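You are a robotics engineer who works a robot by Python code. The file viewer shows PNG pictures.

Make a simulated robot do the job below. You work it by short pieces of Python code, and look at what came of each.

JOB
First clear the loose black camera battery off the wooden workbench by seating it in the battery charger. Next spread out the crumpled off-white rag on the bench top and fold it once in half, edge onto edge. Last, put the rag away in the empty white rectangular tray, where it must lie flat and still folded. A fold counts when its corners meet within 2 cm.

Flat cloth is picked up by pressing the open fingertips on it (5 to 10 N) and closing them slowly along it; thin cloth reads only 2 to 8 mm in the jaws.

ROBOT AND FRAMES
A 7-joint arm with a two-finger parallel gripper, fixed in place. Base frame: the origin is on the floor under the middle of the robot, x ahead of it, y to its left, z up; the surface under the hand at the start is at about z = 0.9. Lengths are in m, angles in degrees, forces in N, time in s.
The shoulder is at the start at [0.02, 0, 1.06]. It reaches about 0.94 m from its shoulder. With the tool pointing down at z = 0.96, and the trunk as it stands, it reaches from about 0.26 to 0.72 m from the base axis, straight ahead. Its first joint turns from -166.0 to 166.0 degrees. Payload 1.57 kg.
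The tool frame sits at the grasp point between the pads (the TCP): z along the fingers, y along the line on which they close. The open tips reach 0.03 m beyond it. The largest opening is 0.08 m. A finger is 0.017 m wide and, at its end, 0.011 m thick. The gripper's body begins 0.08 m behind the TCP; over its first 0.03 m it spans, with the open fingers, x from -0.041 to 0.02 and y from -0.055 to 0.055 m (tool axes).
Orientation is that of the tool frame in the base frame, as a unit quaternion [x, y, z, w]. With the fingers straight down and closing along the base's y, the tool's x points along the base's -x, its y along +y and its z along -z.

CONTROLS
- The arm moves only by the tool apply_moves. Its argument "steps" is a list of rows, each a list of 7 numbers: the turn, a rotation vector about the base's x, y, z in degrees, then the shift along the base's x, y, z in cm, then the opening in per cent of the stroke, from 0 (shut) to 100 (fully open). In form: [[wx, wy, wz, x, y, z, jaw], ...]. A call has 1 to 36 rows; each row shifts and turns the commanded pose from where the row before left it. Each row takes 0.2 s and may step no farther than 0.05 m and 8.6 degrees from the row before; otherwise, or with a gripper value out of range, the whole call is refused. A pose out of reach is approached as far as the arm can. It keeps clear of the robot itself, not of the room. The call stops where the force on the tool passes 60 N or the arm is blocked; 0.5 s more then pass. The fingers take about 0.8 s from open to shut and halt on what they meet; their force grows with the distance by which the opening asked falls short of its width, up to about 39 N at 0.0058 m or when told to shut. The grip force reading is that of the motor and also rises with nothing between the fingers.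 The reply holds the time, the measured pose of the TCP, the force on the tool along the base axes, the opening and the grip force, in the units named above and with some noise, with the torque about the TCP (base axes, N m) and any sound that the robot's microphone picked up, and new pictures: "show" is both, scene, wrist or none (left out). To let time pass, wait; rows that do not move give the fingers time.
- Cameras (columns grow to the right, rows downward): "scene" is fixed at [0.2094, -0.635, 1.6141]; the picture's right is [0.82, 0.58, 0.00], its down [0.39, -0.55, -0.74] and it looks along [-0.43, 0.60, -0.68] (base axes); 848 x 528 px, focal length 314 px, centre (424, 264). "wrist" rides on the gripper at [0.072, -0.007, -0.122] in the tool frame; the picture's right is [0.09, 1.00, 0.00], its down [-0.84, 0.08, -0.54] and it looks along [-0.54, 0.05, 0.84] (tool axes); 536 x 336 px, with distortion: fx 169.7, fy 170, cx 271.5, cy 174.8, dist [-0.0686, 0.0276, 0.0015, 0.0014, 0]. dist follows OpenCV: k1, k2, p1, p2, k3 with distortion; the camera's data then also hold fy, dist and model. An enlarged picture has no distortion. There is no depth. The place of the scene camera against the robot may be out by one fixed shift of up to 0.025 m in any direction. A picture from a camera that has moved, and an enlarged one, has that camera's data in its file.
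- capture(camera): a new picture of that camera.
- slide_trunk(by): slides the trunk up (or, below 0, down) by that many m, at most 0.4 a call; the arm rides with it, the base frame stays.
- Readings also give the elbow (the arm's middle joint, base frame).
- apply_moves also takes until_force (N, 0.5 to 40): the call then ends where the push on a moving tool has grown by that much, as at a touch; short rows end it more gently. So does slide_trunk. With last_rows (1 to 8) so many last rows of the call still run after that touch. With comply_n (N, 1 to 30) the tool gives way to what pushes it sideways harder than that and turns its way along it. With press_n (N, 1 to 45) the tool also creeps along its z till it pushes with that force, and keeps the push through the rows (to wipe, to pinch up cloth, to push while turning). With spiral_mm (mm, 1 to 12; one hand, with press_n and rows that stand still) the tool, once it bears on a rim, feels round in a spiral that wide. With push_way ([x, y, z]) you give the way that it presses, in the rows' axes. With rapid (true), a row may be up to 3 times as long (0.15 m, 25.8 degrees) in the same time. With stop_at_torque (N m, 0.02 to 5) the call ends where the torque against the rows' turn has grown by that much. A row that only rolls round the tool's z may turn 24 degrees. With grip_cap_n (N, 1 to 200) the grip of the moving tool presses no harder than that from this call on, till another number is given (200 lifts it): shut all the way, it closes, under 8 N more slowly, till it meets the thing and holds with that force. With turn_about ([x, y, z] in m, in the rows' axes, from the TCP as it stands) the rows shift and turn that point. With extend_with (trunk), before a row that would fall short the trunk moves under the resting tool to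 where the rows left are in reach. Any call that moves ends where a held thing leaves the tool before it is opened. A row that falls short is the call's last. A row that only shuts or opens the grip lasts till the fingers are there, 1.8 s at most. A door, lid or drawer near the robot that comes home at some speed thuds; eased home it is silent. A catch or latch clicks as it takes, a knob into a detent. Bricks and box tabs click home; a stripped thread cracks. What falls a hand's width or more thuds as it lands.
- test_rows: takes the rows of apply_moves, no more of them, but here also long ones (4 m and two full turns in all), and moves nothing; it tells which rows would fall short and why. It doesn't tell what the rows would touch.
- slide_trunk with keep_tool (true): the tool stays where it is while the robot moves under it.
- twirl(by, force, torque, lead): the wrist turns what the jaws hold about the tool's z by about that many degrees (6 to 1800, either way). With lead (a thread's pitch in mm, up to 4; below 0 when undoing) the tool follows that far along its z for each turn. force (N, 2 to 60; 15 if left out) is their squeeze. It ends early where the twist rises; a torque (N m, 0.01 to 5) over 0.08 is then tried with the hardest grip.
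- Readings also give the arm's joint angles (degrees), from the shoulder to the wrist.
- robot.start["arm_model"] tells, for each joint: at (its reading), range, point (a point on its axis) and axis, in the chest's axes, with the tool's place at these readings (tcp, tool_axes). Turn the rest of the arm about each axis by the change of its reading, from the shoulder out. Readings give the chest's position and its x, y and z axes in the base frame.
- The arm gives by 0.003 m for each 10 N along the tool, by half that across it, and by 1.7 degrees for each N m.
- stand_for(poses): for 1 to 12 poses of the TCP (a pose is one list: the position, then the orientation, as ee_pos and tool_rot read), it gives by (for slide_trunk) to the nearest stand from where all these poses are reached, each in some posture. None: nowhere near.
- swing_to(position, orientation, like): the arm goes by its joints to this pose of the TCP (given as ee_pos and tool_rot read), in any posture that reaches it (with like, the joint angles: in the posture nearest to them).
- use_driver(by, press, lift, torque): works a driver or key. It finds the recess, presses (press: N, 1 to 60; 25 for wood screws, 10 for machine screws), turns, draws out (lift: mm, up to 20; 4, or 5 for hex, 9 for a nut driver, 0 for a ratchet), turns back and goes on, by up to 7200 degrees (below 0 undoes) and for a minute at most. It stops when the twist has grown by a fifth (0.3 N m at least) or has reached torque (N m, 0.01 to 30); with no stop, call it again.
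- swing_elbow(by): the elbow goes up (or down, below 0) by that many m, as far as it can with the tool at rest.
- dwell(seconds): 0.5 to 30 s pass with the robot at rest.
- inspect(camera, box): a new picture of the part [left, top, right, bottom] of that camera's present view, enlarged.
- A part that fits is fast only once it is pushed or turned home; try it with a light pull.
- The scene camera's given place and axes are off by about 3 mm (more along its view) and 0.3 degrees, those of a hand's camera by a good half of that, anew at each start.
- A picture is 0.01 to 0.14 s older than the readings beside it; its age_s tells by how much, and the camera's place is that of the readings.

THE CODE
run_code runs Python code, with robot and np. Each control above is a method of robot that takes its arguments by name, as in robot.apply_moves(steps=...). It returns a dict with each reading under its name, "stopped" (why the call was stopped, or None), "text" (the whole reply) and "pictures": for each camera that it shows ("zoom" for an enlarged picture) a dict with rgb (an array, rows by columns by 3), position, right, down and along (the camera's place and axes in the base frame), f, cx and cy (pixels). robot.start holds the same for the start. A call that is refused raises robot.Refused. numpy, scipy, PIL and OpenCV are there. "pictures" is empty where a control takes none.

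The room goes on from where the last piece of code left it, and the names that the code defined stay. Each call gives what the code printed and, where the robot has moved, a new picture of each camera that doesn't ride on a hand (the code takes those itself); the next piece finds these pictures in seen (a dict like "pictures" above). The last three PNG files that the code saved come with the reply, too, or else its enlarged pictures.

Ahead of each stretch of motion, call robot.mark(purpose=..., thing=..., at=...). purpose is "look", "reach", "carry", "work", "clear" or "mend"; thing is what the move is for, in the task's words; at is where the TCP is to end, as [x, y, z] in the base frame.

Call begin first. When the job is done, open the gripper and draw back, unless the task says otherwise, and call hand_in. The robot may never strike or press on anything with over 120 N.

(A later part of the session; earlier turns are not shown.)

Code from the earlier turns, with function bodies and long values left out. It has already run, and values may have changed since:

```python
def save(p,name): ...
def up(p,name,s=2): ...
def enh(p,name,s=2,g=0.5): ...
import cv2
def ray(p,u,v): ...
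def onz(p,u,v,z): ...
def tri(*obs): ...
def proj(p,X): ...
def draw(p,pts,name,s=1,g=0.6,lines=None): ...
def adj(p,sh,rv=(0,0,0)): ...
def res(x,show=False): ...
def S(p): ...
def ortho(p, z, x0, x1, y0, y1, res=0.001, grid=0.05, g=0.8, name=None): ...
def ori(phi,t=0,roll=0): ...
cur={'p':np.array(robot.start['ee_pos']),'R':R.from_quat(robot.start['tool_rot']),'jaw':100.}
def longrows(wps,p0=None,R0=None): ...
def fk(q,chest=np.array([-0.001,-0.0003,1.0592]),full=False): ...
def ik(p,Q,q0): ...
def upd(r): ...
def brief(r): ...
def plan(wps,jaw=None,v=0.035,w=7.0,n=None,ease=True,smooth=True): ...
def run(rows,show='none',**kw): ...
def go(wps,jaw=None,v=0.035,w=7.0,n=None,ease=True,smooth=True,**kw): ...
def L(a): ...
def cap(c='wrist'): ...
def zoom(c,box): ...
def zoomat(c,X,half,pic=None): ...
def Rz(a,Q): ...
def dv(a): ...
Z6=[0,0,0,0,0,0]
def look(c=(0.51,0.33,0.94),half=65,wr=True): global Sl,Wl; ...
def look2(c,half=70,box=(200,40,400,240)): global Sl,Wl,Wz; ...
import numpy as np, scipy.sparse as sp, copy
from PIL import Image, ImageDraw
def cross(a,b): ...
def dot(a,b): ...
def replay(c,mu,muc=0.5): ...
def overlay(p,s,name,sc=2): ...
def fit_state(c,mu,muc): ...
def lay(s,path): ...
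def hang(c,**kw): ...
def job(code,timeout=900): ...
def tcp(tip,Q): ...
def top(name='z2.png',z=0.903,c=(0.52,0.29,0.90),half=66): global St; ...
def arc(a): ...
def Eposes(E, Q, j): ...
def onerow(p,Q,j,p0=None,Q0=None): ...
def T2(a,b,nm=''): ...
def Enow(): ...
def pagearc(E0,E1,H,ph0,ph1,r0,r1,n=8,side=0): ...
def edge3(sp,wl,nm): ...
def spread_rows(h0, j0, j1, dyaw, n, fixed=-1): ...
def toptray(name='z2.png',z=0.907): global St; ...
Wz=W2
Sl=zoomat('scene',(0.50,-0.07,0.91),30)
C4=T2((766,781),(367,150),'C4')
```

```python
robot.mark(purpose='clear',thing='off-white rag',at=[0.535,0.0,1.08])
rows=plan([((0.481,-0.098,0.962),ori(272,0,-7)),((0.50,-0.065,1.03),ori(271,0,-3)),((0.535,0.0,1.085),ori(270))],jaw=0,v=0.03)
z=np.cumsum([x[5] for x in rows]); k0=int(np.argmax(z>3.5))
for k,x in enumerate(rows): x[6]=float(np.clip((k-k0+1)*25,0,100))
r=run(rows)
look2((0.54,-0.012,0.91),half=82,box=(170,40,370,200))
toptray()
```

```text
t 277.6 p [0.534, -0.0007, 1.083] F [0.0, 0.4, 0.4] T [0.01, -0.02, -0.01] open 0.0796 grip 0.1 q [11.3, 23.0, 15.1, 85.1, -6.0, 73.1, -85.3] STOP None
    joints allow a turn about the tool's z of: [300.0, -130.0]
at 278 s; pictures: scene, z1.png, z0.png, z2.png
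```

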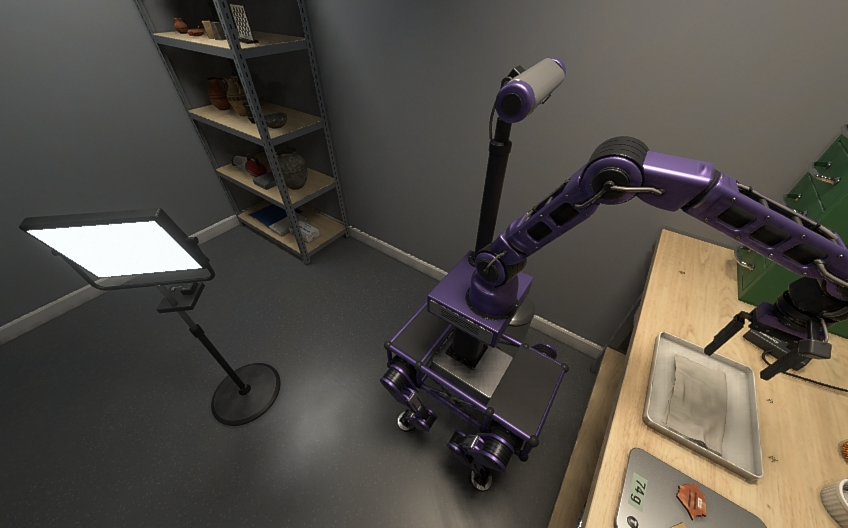

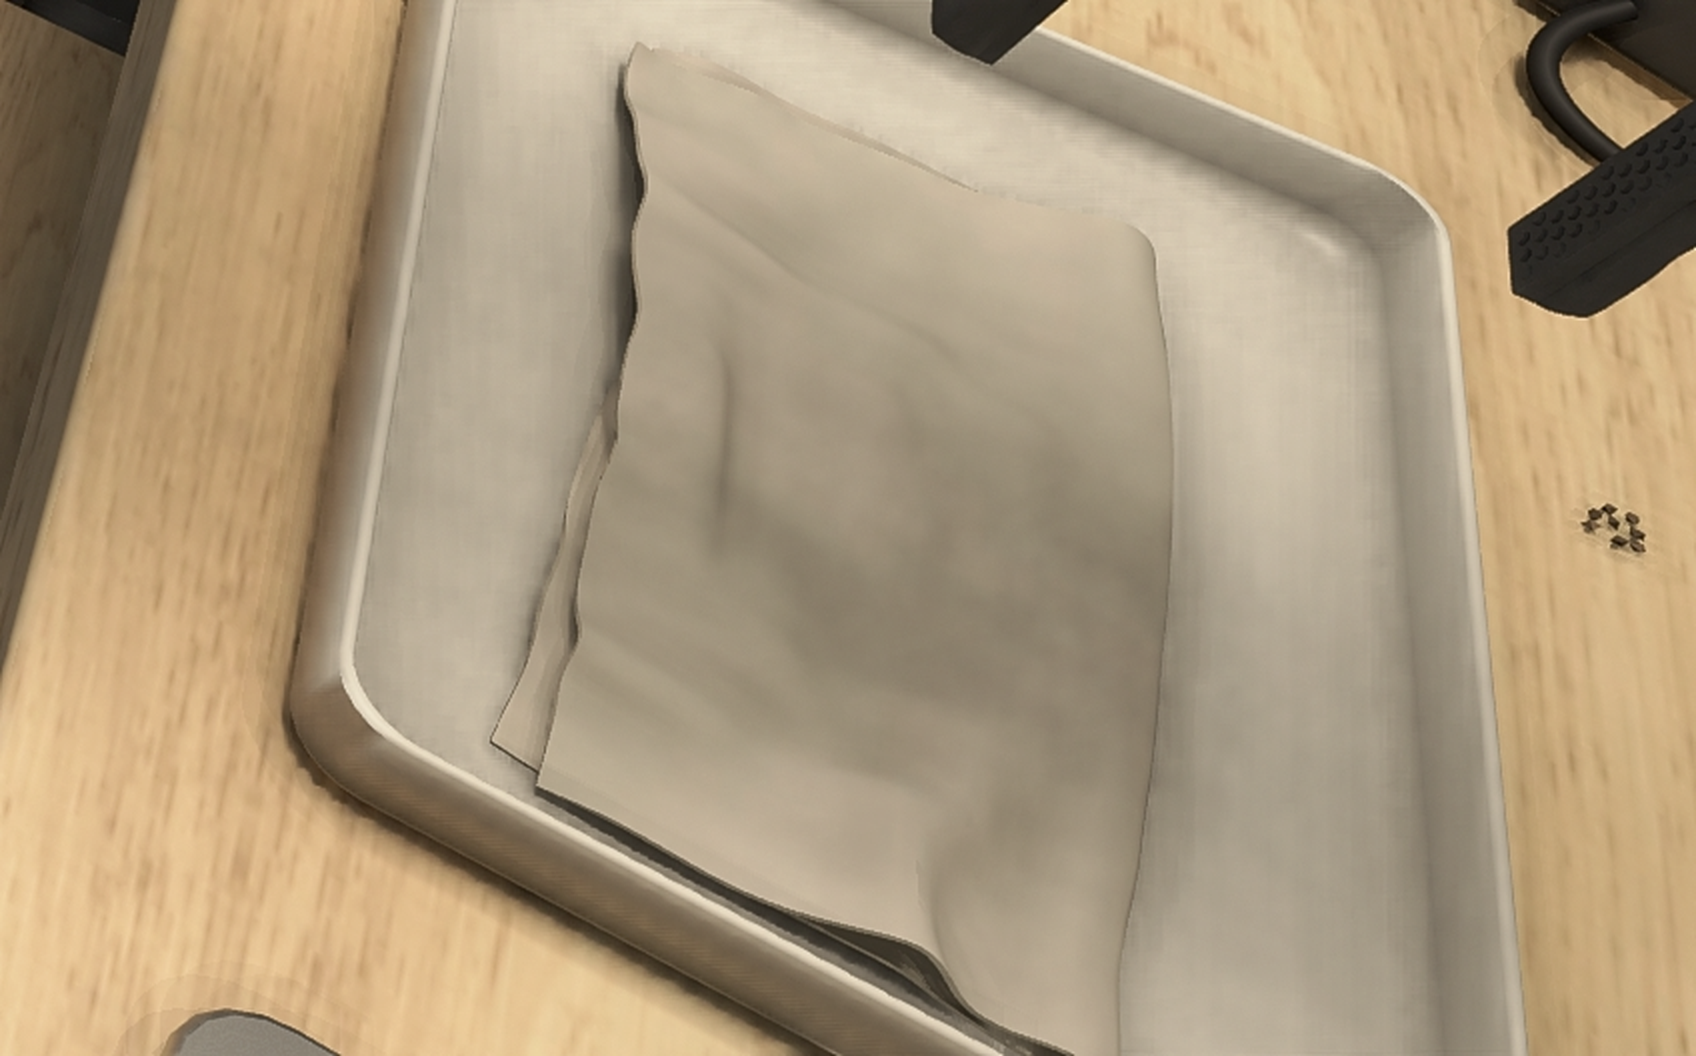

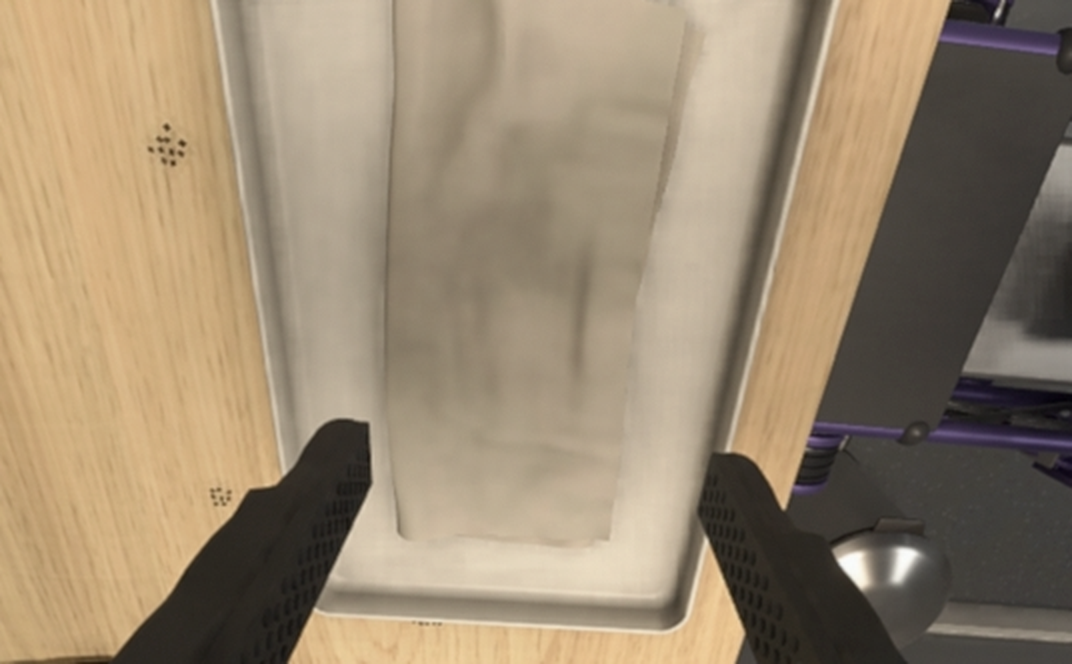

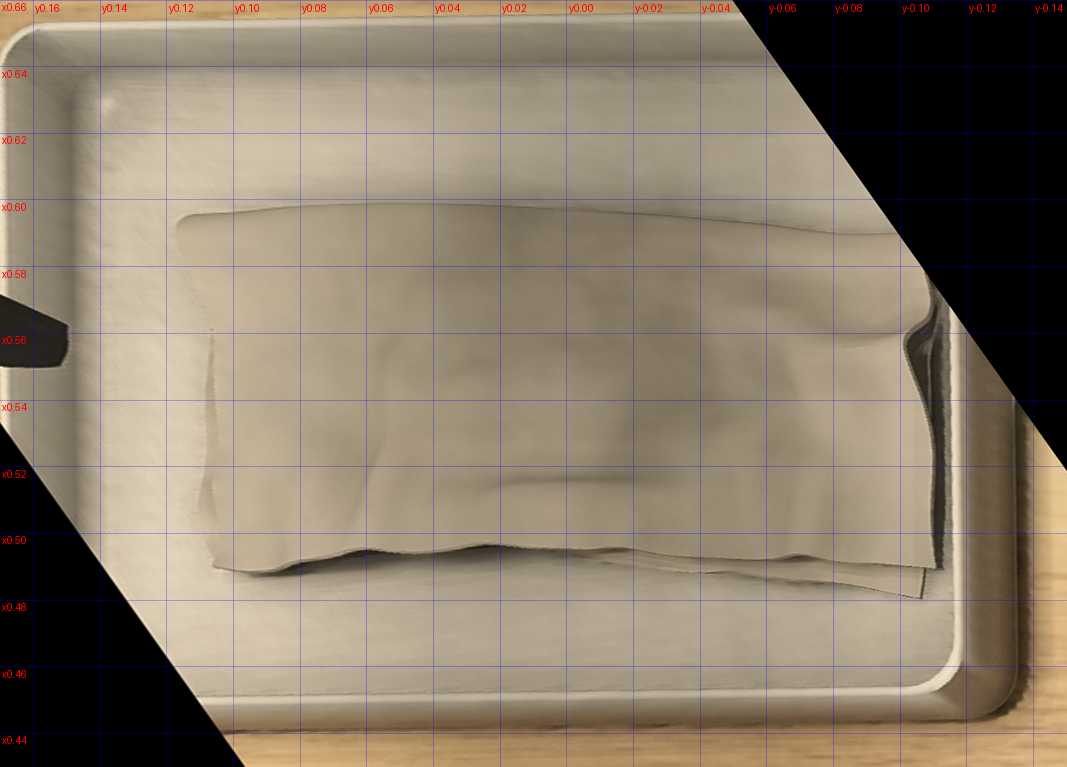

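```python
Sl=zoomat('scene',(0.54,-0.108,0.91),46); Wz=zoom('wrist',(225,15,335,84)); enh(Sl,'z1.png',2,0.9)
a=Wz['rgb'].astype(float); lo,hi=80,220
Image.fromarray(np.clip((a-lo)/(hi-lo)*255,0,255).astype(np.uint8)).resize((a.shape[1]*2,a.shape[0]*2),Image.BICUBIC).save('z0.png')
```

```text
at 278 s; pictures: z1.png, z0.png
```

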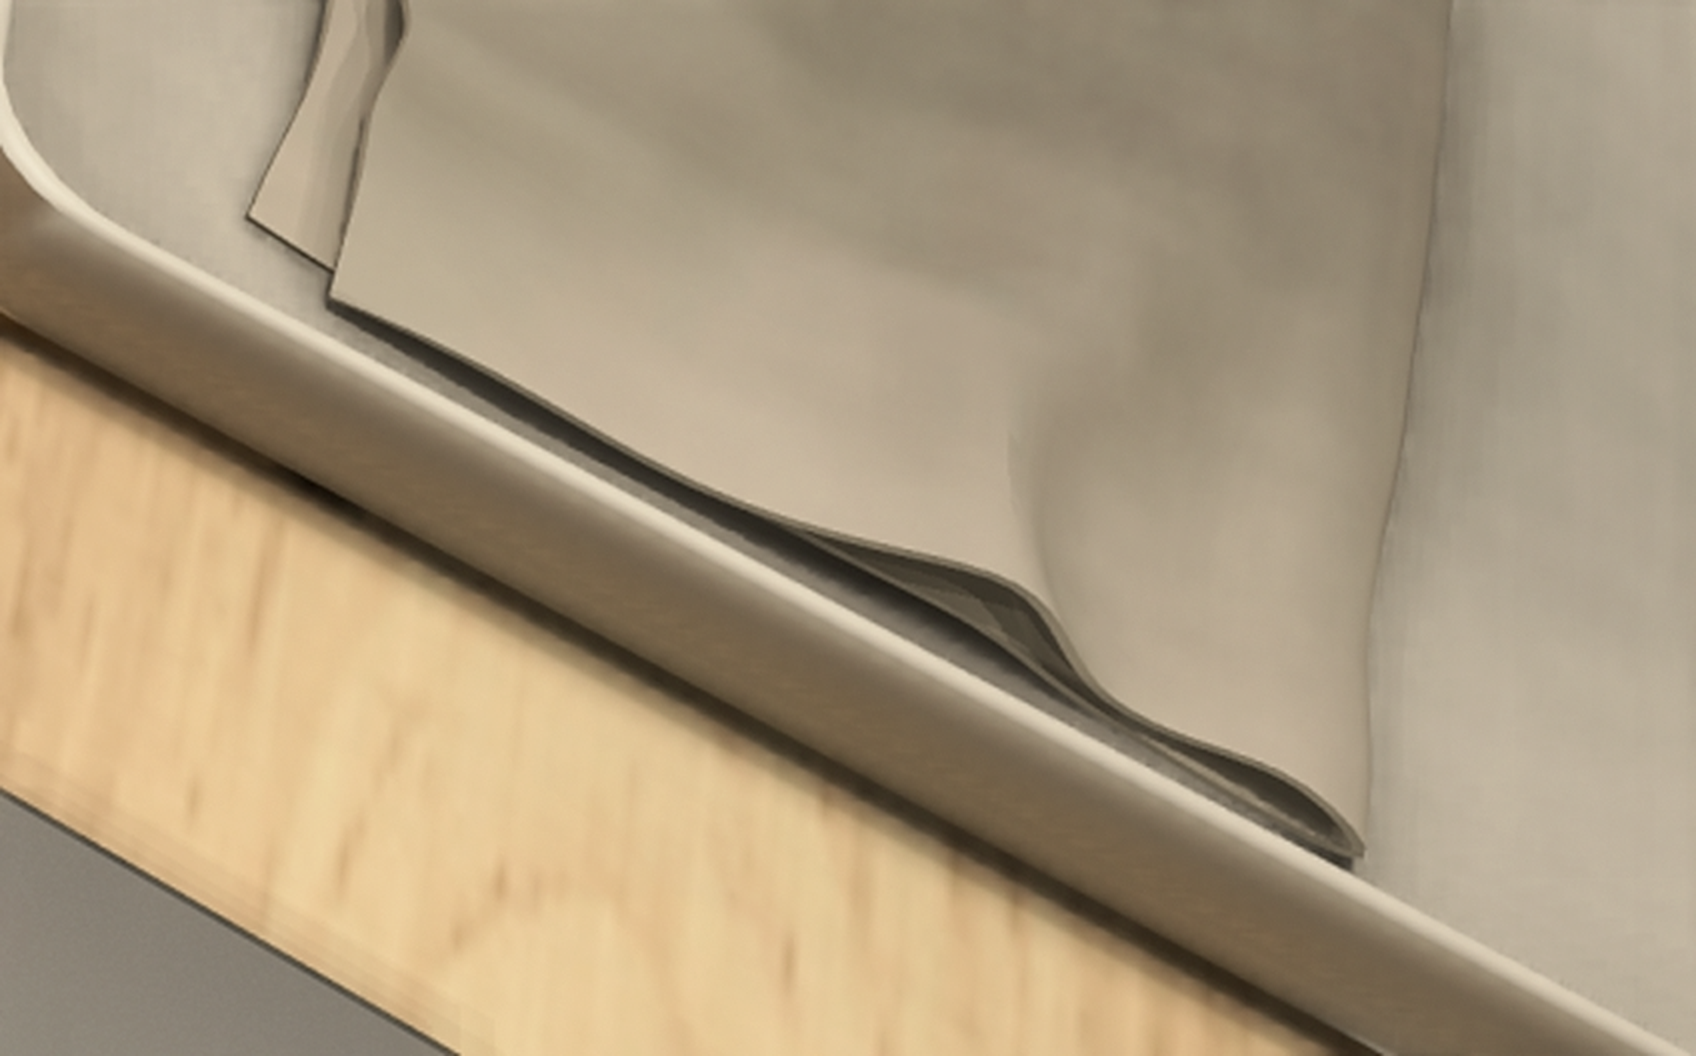

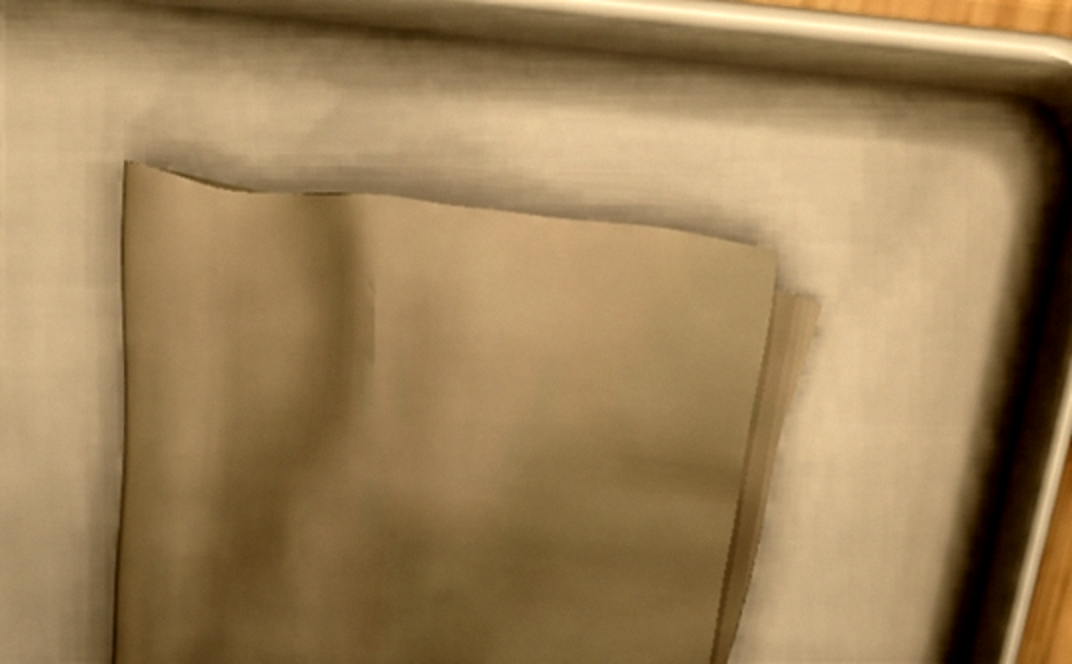

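```python
C2=T2((247,216),(822,299),'C2'); C4=T2((328,298),(778,250),'C4'); print(L(C4-C2),np.linalg.norm(C4-C2))
T2((1364,853),(124,160),'fold end')
edge3([(500,380),(700,485),(900,548),(1010,580),(1100,690),(1250,755)],[(778,250),(660,227),(540,214),(400,197),(350,193),(260,192),(220,187),(160,169),(124,160)],'near edge')
Sl=zoomat('scene',(0.545,0.105,0.91),38); Wz=zoom('wrist',(225,135,305,185))
for p_,n_,lo,hi in ((Sl,'z1.png',110,225),(Wz,'z0.png',120,225)):
    a=p_['rgb'].astype(float); Image.fromarray(np.clip((a-lo)/(hi-lo)*255,0,255).astype(np.uint8)).resize((a.shape[1]*2,a.shape[0]*2),Image.BICUBIC).save(n_)
```

```text
C2 [0.4835, -0.1056, 0.9044] [ 0.0019 -0.0013 -0.0002] tool [0.1055, 0.0492, 0.1785]
C4 [0.492, -0.111, 0.9053] [ 0.0017 -0.0011 -0.0001] tool [0.1109, 0.0407, 0.1777]
[0.0085, -0.0054, 0.0008] 0.010072521478515926
fold end [0.5916, -0.1123, 0.908] [ 0.002  -0.0008  0.0005] tool [0.1119, -0.059, 0.1744]
near edge (500, 380) [0.5057, -0.1121, 0.9103] 0.0001
near edge (700, 485) [0.5255, -0.1123, 0.9108] 0.0
near edge (900, 548) [0.5416, -0.1115, 0.9171] 0.0001
near edge (1010, 580) [0.5504, -0.1109, 0.9207] 0.0001
near edge (1100, 690) [0.5632, -0.1117, 0.9115] 0.0001
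near edge (1250, 755) [0.5766, -0.1108, 0.9126] 0.0
at 278 s; pictures: z1.png, z0.png
```

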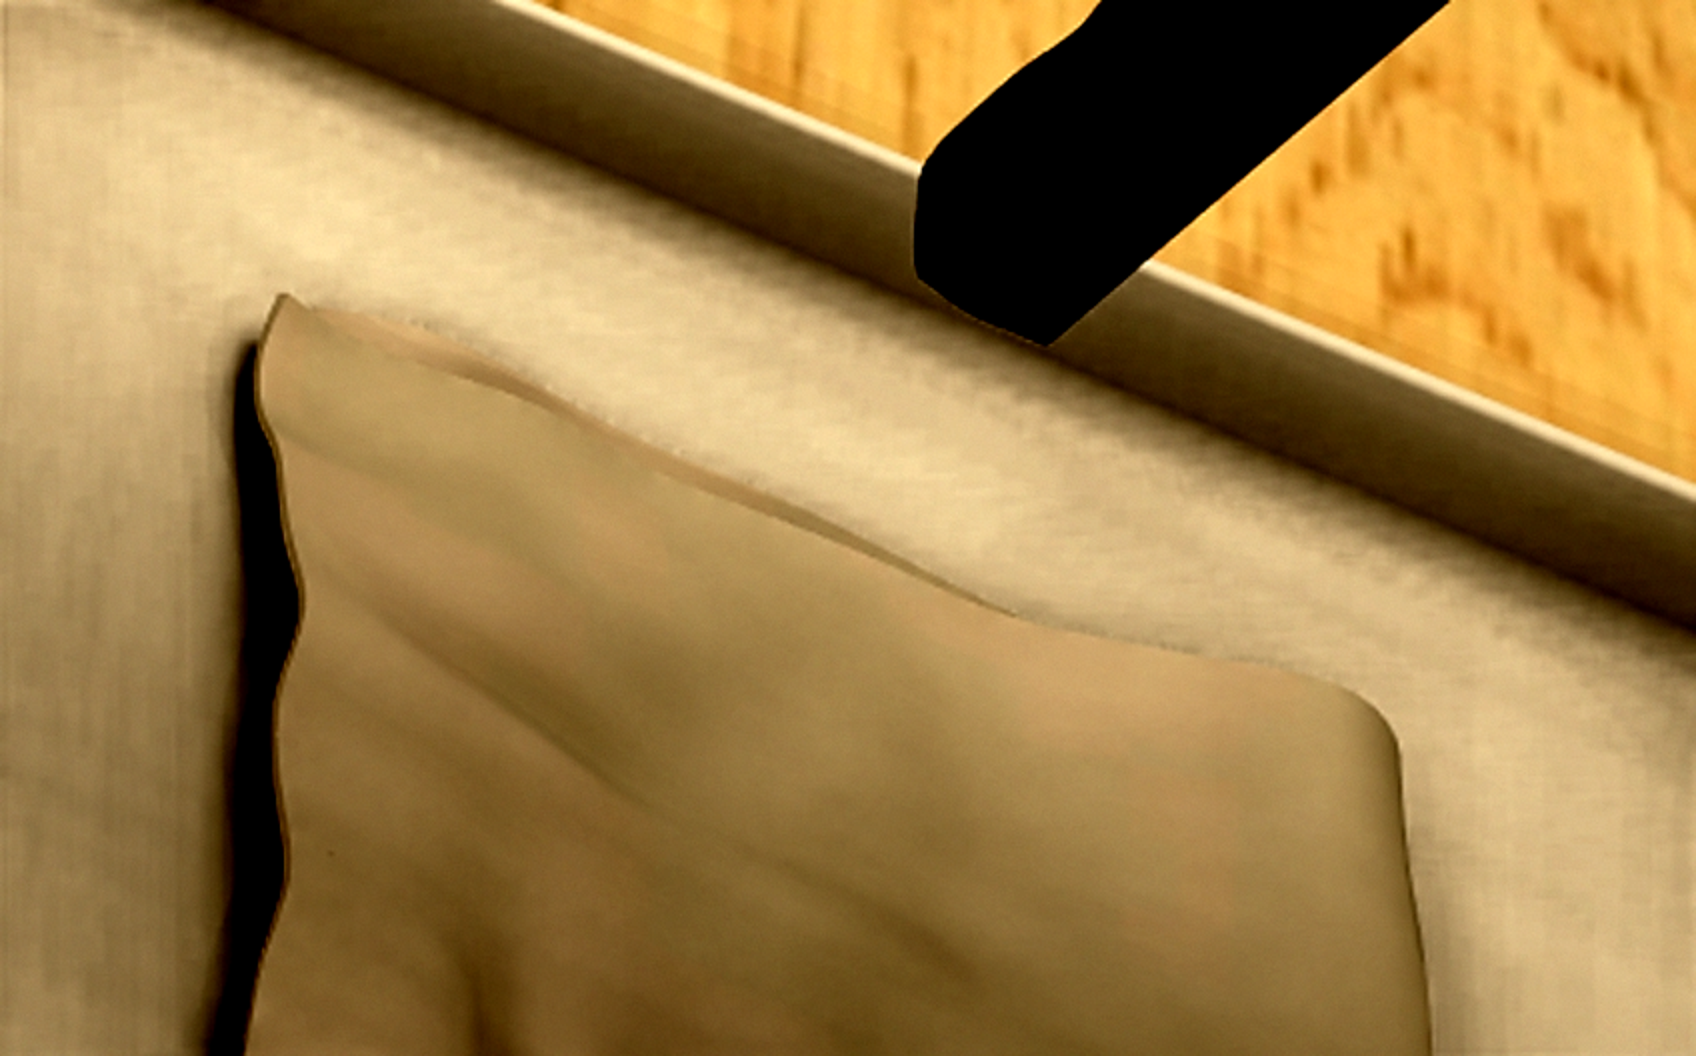

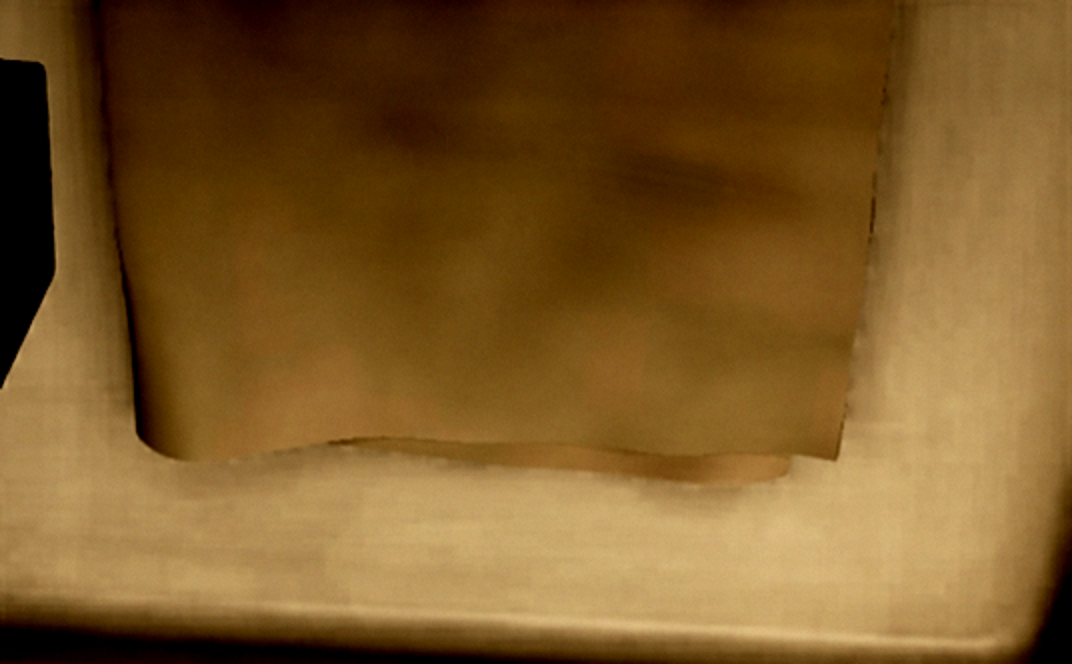

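```python
C3=T2((283,292),(838,461),'C3'); C1=T2((312,305),(788,474),'C1'); C1b=onz(Wz,788/2,474/2,0.9055)
print(L(C3-C1),np.linalg.norm(C3-C1),L(C1b),np.linalg.norm(C3-C1b))
edge3([(1020,617),(1150,647),(1280,668),(1350,692),(1390,735)],[(450,441),(380,437),(320,443),(260,455),(190,461),(160,456),(137,435)],'far edge')
Wl=cap(); enh(Wl,'z0.png',2,0.9)
zb=zoom('wrist',(90,150,250,290)); enh(zb,'z1.png',2,0.8)
p0=robot.start['pictures']['scene']['rgb']; p1=cap('scene')['rgb']
im=np.concatenate([p0[200:528,590:848],p1[200:528,590:848]],1); Image.fromarray(im).resize((im.shape[1]*3,im.shape[0]*3),Image.BICUBIC).save('z2.png')
```

```text
C3 [0.4899, 0.1025, 0.9092] [ 0.0007 -0.0009 -0.0007] tool [-0.1026, 0.0434, 0.1743]
C1 [0.496, 0.1105, 0.9011] [ 0.0008 -0.0011 -0.0008] tool [-0.1106, 0.0373, 0.1824]
[-0.0061, -0.0081, 0.0081] 0.012935008156322276 [0.4976, 0.1064, 0.9055] 0.009385250608668171
far edge (1020, 617) [0.5587, 0.1008, 0.9128] 0.0
far edge (1150, 647) [0.5675, 0.0985, 0.9189] 0.0
far edge (1280, 668) [0.5761, 0.0977, 0.9248] 0.0
far edge (1350, 692) [0.5831, 0.1001, 0.9234] 0.0
far edge (1390, 735) [0.592, 0.107, 0.9132] 0.0
at 278 s; pictures: z0.png, z1.png, z2.png
```

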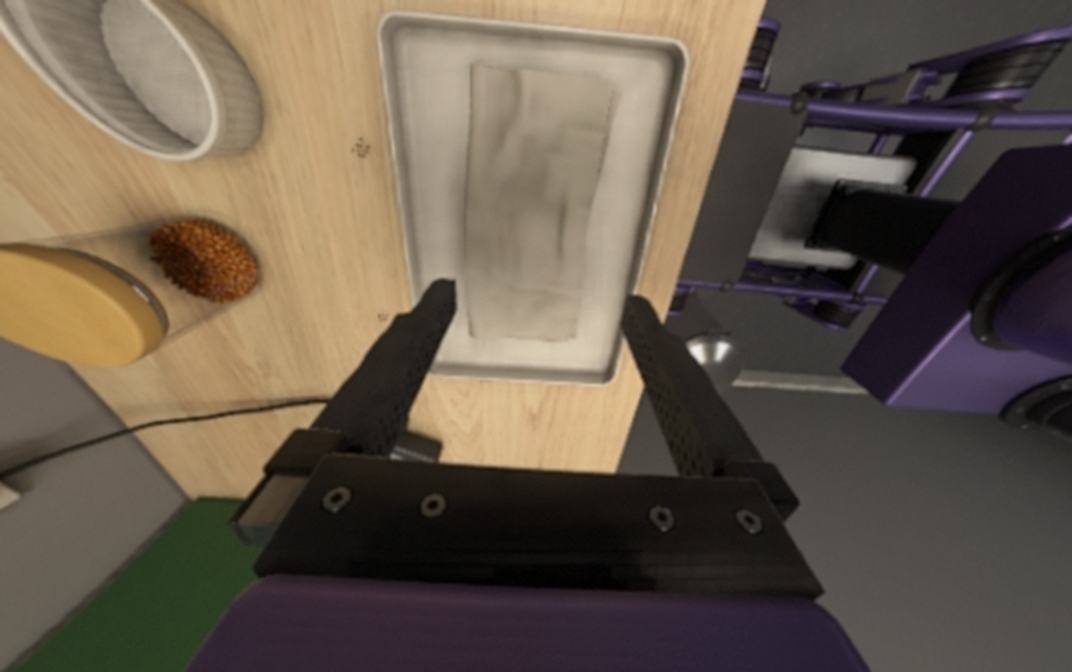

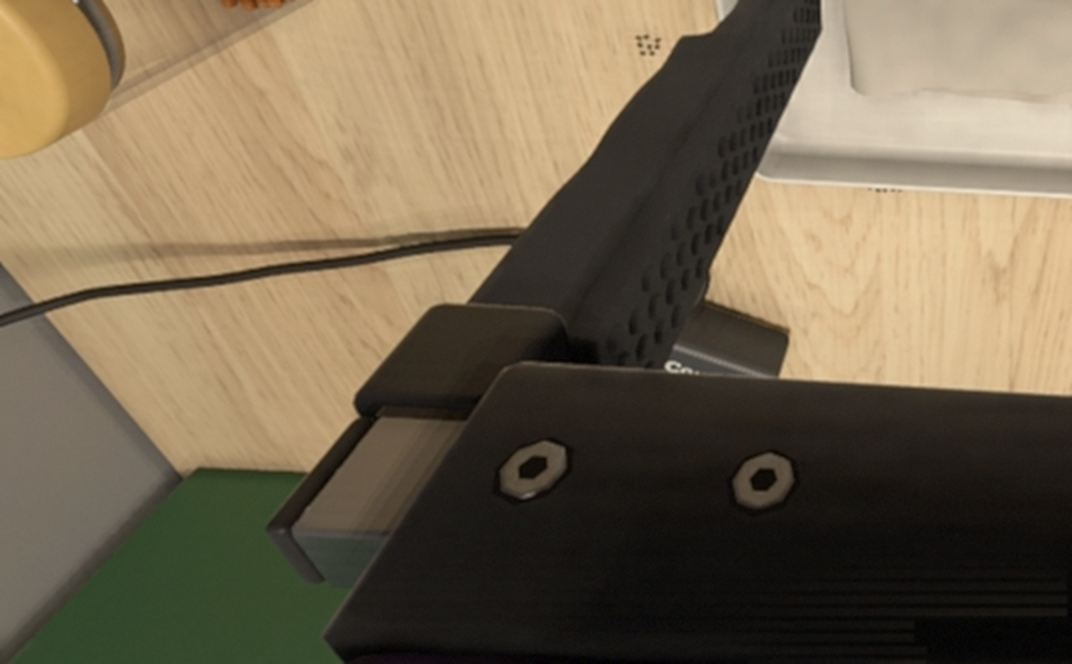

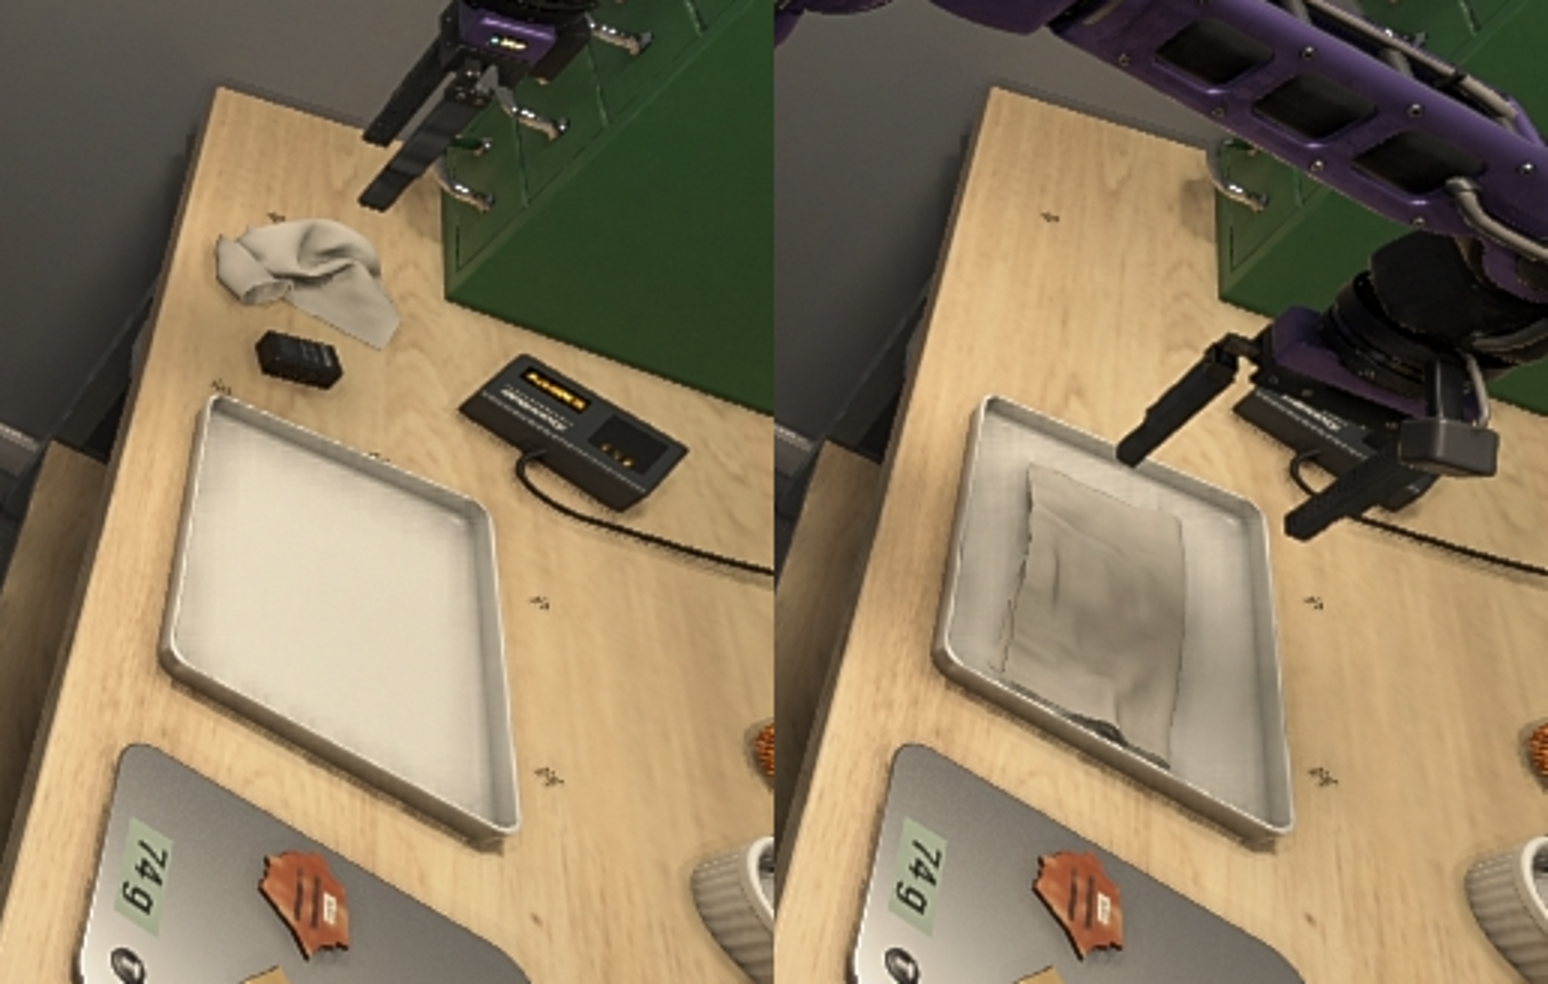

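```python
Ws=zoom('wrist',(150,15,400,185)); Ss=zoomat('scene',(0.585,-0.005,0.91),95)
a=ortho(Ws,0.905,0.47,0.62,-0.125,0.13,0.0002,0.02,1.0); b=ortho(Ss,0.905,0.47,0.62,-0.125,0.13,0.0002,0.02,1.0)
def prof(p):
    xs=np.arange(0.580,0.612,0.0001); out=[]
    for y in np.arange(-0.10,0.101,0.02):
        ys=np.arange(y-0.003,y+0.003,0.0003); Y,X=np.meshgrid(ys,xs); uv=proj(p,np.c_[X.ravel(),Y.ravel(),np.full(X.size,0.905)]).reshape(X.shape+(2,)).astype(np.float32)
        g=cv2.remap(p['rgb'].astype(np.float32).mean(2),uv[...,0],uv[...,1],cv2.INTER_CUBIC).mean(1); d=np.gradient(cv2.GaussianBlur(g[:,None],(1,0),1,sigmaY=3)[:,0]); out.append(xs[np.argmax(d[5:-5])+5])
    return np.array(out)
pw,ps=prof(Ws),prof(Ss); print(np.round(pw,4));print(np.round(ps,4));print(np.round((ps-pw)*1000,1))
im=np.concatenate([np.array(a),np.array(b)],0).astype(float); Image.fromarray(np.clip((im-70)/(220-70)*255,0,255).astype(np.uint8)).save('z2.png')
```

```text
[0.5955 0.5957 0.5979 0.5994 0.6009 0.6023 0.6027 0.6032 0.6087 0.6014
 0.5999]
[0.5916 0.5915 0.594  0.5957 0.5973 0.5984 0.5997 0.6002 0.6003 0.5997
 0.5978]
[-3.9 -4.2 -3.9 -3.7 -3.6 -3.9 -3.  -3.  -8.4 -1.7 -2.1]
at 278 s; pictures: z2.png
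```

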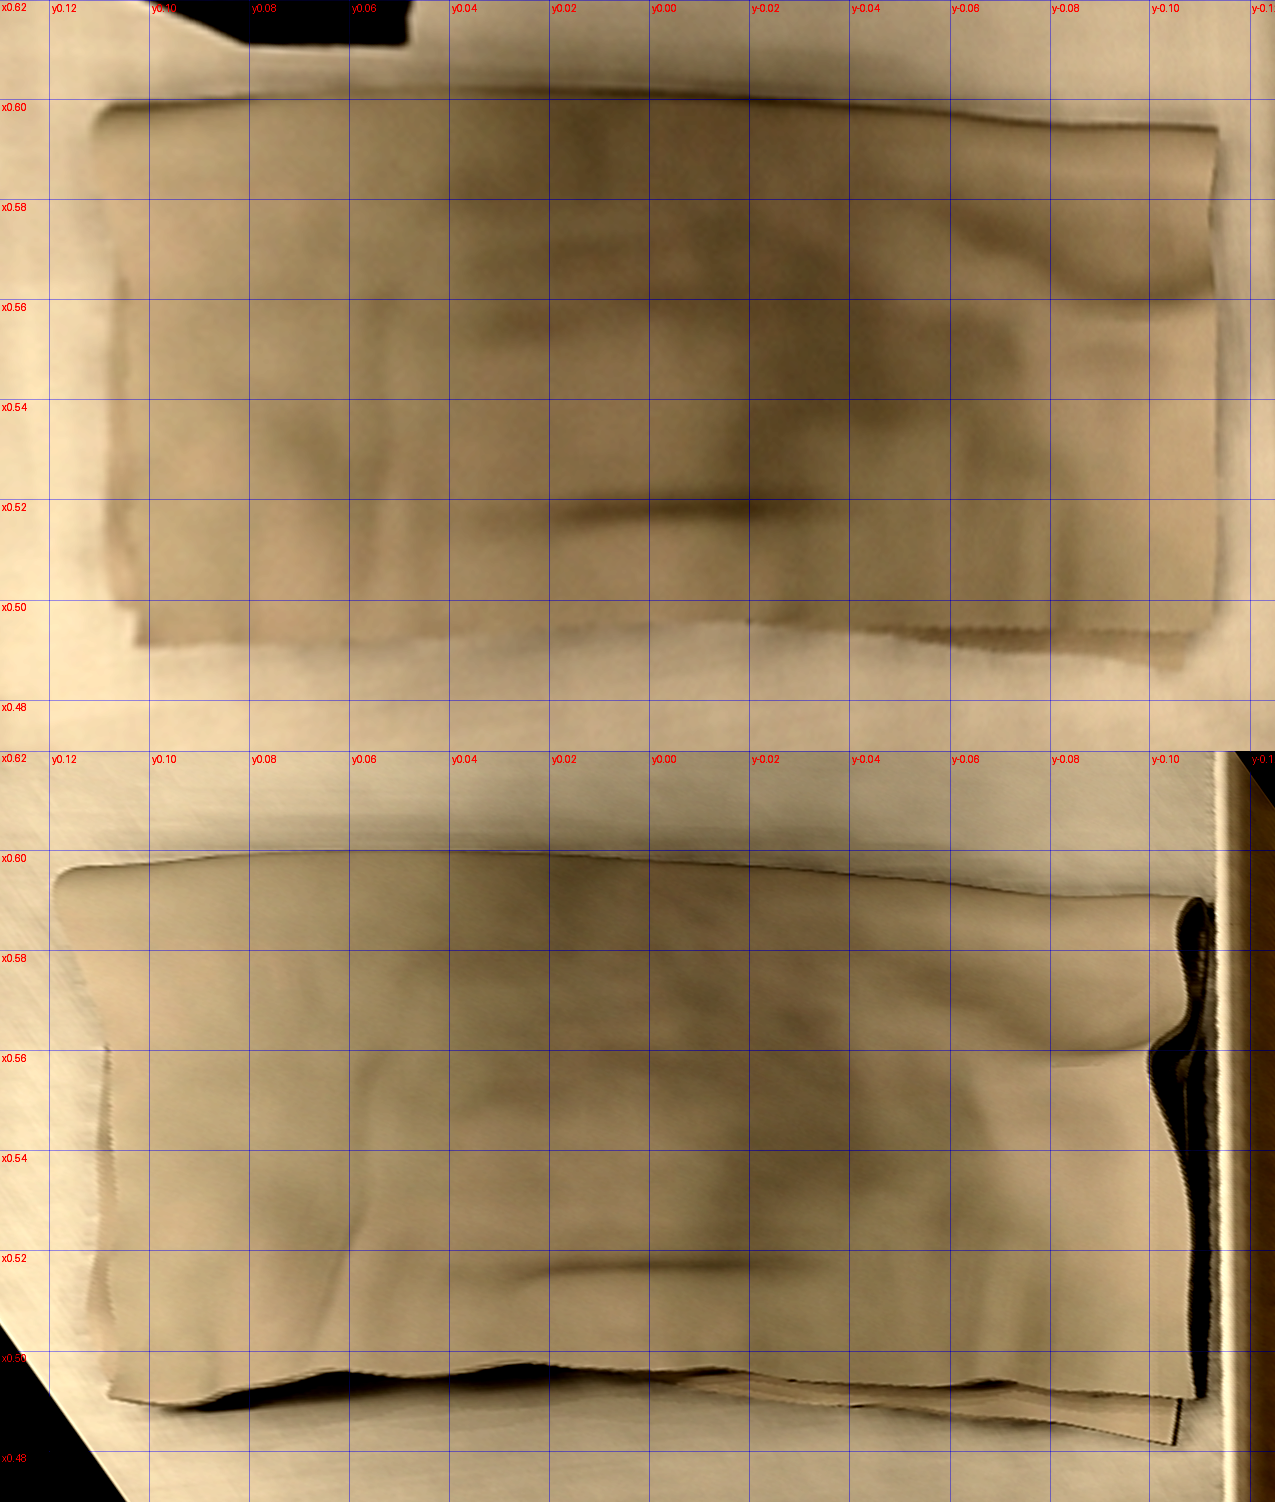

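```python
Q=ori(270,0,-0.8)
robot.mark(purpose='work',thing='off-white rag',at=[0.548,0.089,0.937])
r=go([((0.534,0.075,0.99),Q),((0.536,0.088,0.960),Q)],jaw=90,v=0.04)
rows=[[0,0,0,0.22,0.0,-0.40,90]]*5
r=run(rows)
r=run([[0,0,0,0.03,0,-0.2,90]]*4,until_force=3)
r=run([Z6+[90]]*7,press_n=8)
look2((0.545,0.09,0.91),half=44,box=(170,90,410,240))
```

```text
t 278.9 p [0.5358, 0.087, 0.9585] F [0.4, -0.5, 0.8] T [0.01, -0.02, 0.0] open 0.0715 grip 0.1 q [1.9, 31.8, 15.6, 93.2, -9.7, 56.9, -72.9] STOP None
    joints allow a turn about the tool's z of: [290.0, -130.0]
t 280.2 p [0.5476, 0.0891, 0.9409] F [0.7, 0.6, 0.3] T [-0.01, 0.0, 0.0] open 0.0715 grip 0.0 q [1.5, 34.7, 15.2, 91.6, -10.3, 55.5, -72.7] STOP None
    joints allow a turn about the tool's z of: [290.0, -130.0]
t 281.5 p [0.5477, 0.0889, 0.9369] F [0.7, -0.5, 1.0] T [0.02, 0.03, 0.0] open 0.0715 grip 0.1 q [1.5, 35.0, 15.2, 91.7, -10.4, 55.0, -72.7] STOP stopped in row 4: the force on the tool changed by as much as was asked; the commanded pose now lies on the row's line, as far along as the tool got
    joints allow a turn about the tool's z of: [290.0, -130.0]
    stopped in row 4: the force on the tool changed by as much as was asked; the commanded pose now lies on the row's line, as far along as the tool got
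t 283.0 p [0.5479, 0.089, 0.9364] F [-0.3, -1.1, 6.7] T [0.04, -0.01, -0.02] open 0.0715 grip 0.0 q [1.5, 35.1, 15.2, 91.6, -10.4, 54.9, -72.7] STOP None
    mean force: [-0.64, 0.08, 6.74]
    joints allow a turn about the tool's z of: [290.0, -130.0]
at 283 s; pictures: scene, z1.png, z0.png
```

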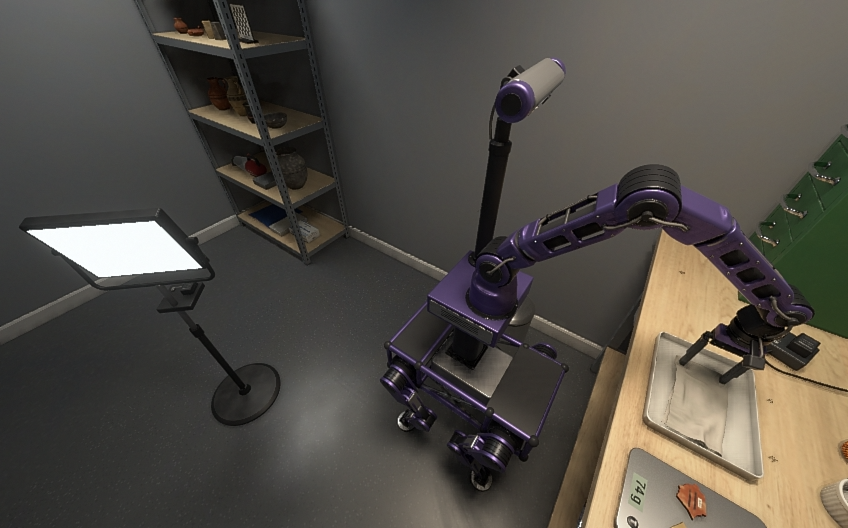

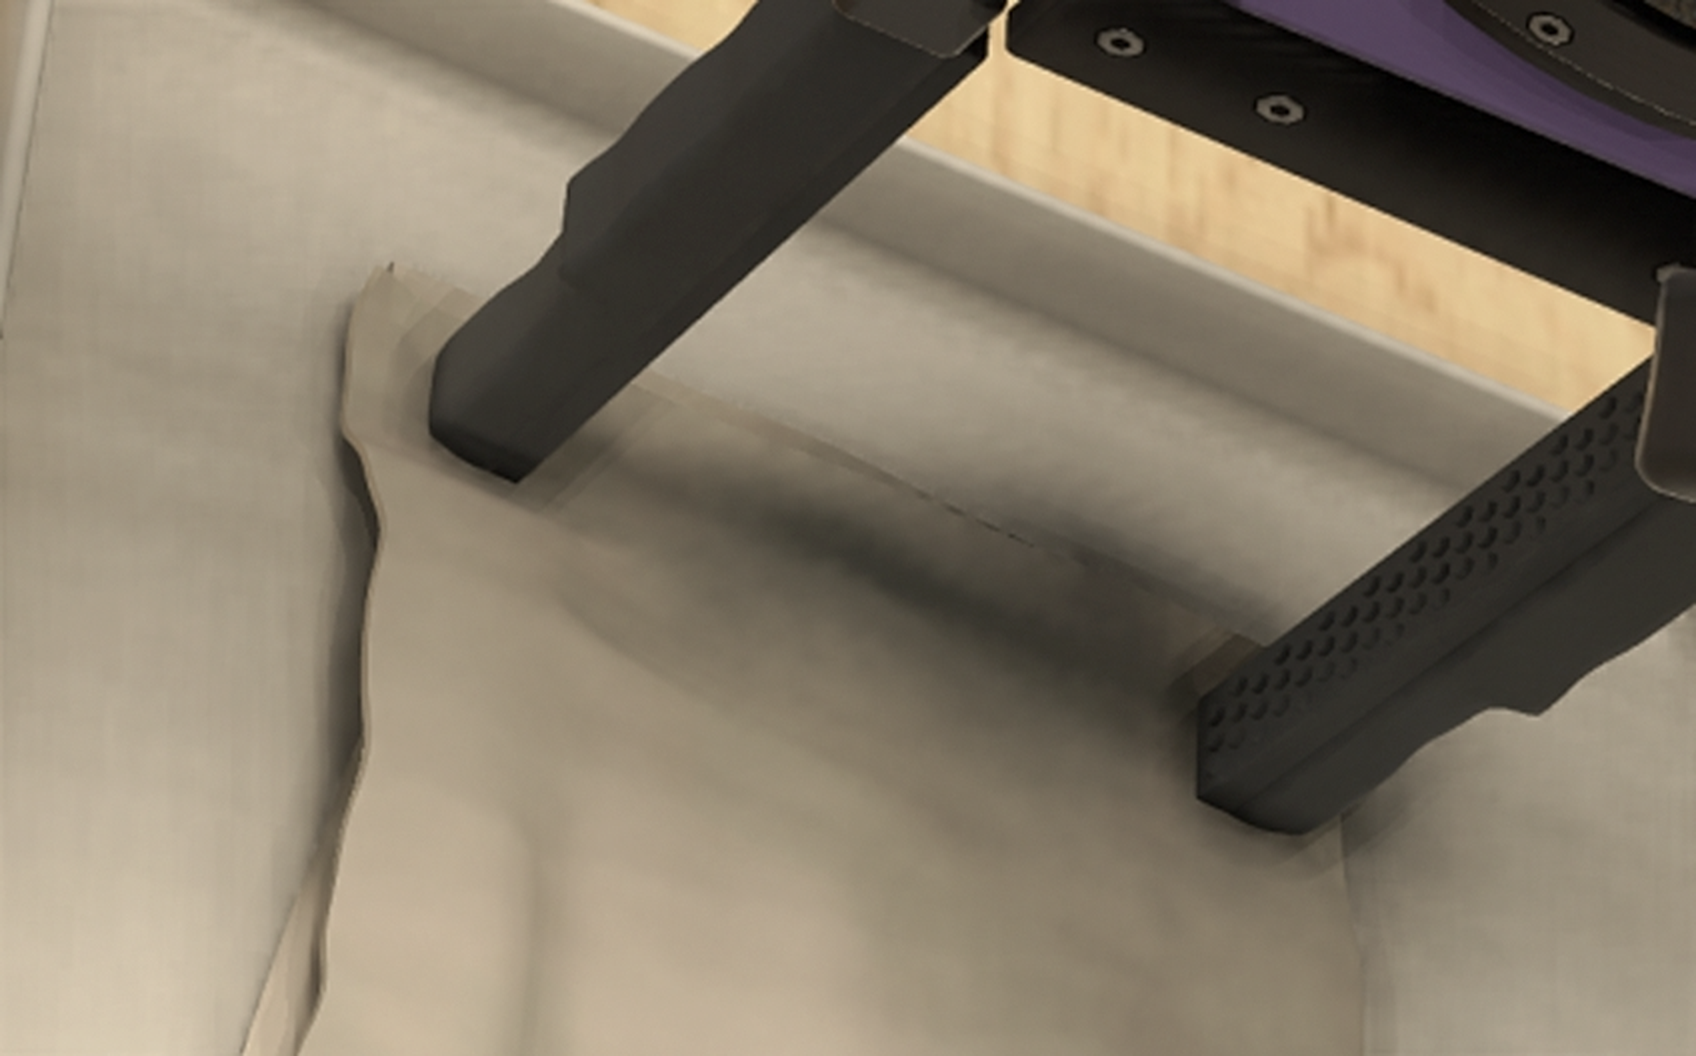

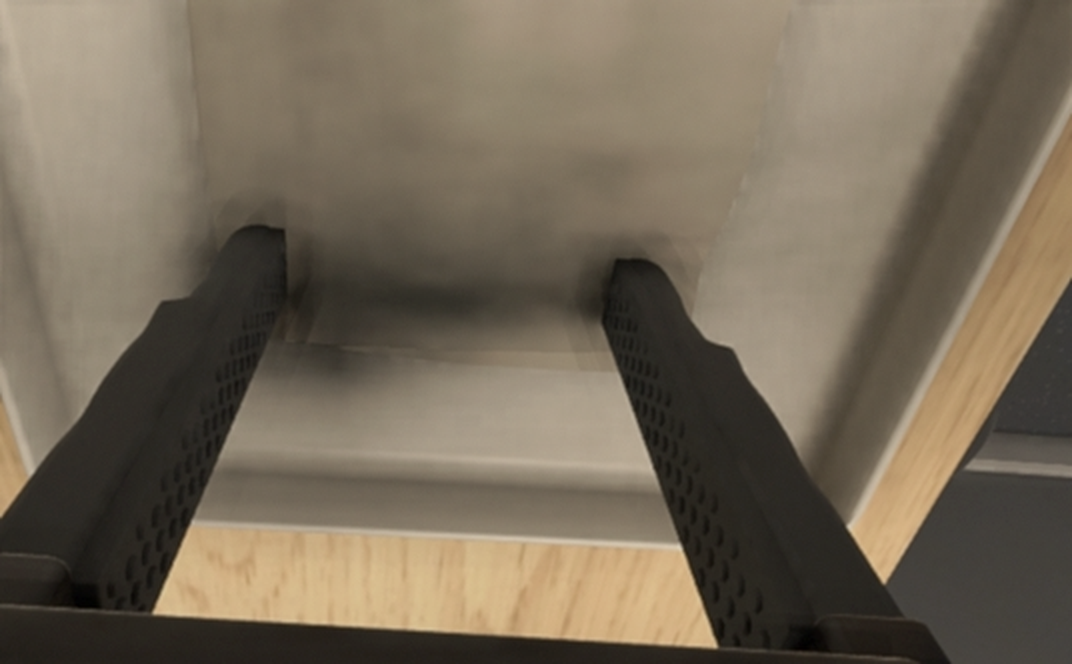

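```python
Q=ori(270,0,-0.8)
robot.mark(purpose='reach',thing='off-white rag',at=[0.557,-0.097,0.956])
rows=plan([((0.548,0.087,0.962),Q),((0.552,0.0,0.978),Q),((0.556,-0.085,0.968),Q),((0.557,-0.097,0.957),Q)],jaw=90,v=0.03)
for k,x in enumerate(rows): x[6]=float(np.interp(k,[3,6],[90,60]))
r=run(rows)
look2((0.545,-0.10,0.91),half=50,box=(170,90,410,240))
```

```text
t 285.4 p [0.5566, -0.0995, 0.9532] F [0.6, 0.1, 0.6] T [0.0, 0.02, 0.03] open 0.0477 grip 0.1 q [19.5, 35.5, 13.2, 87.5, -9.4, 59.0, -93.9] STOP None
    joints allow a turn about the tool's z of: [310.0, -110.0]
at 285 s; pictures: scene, z1.png, z0.png
```

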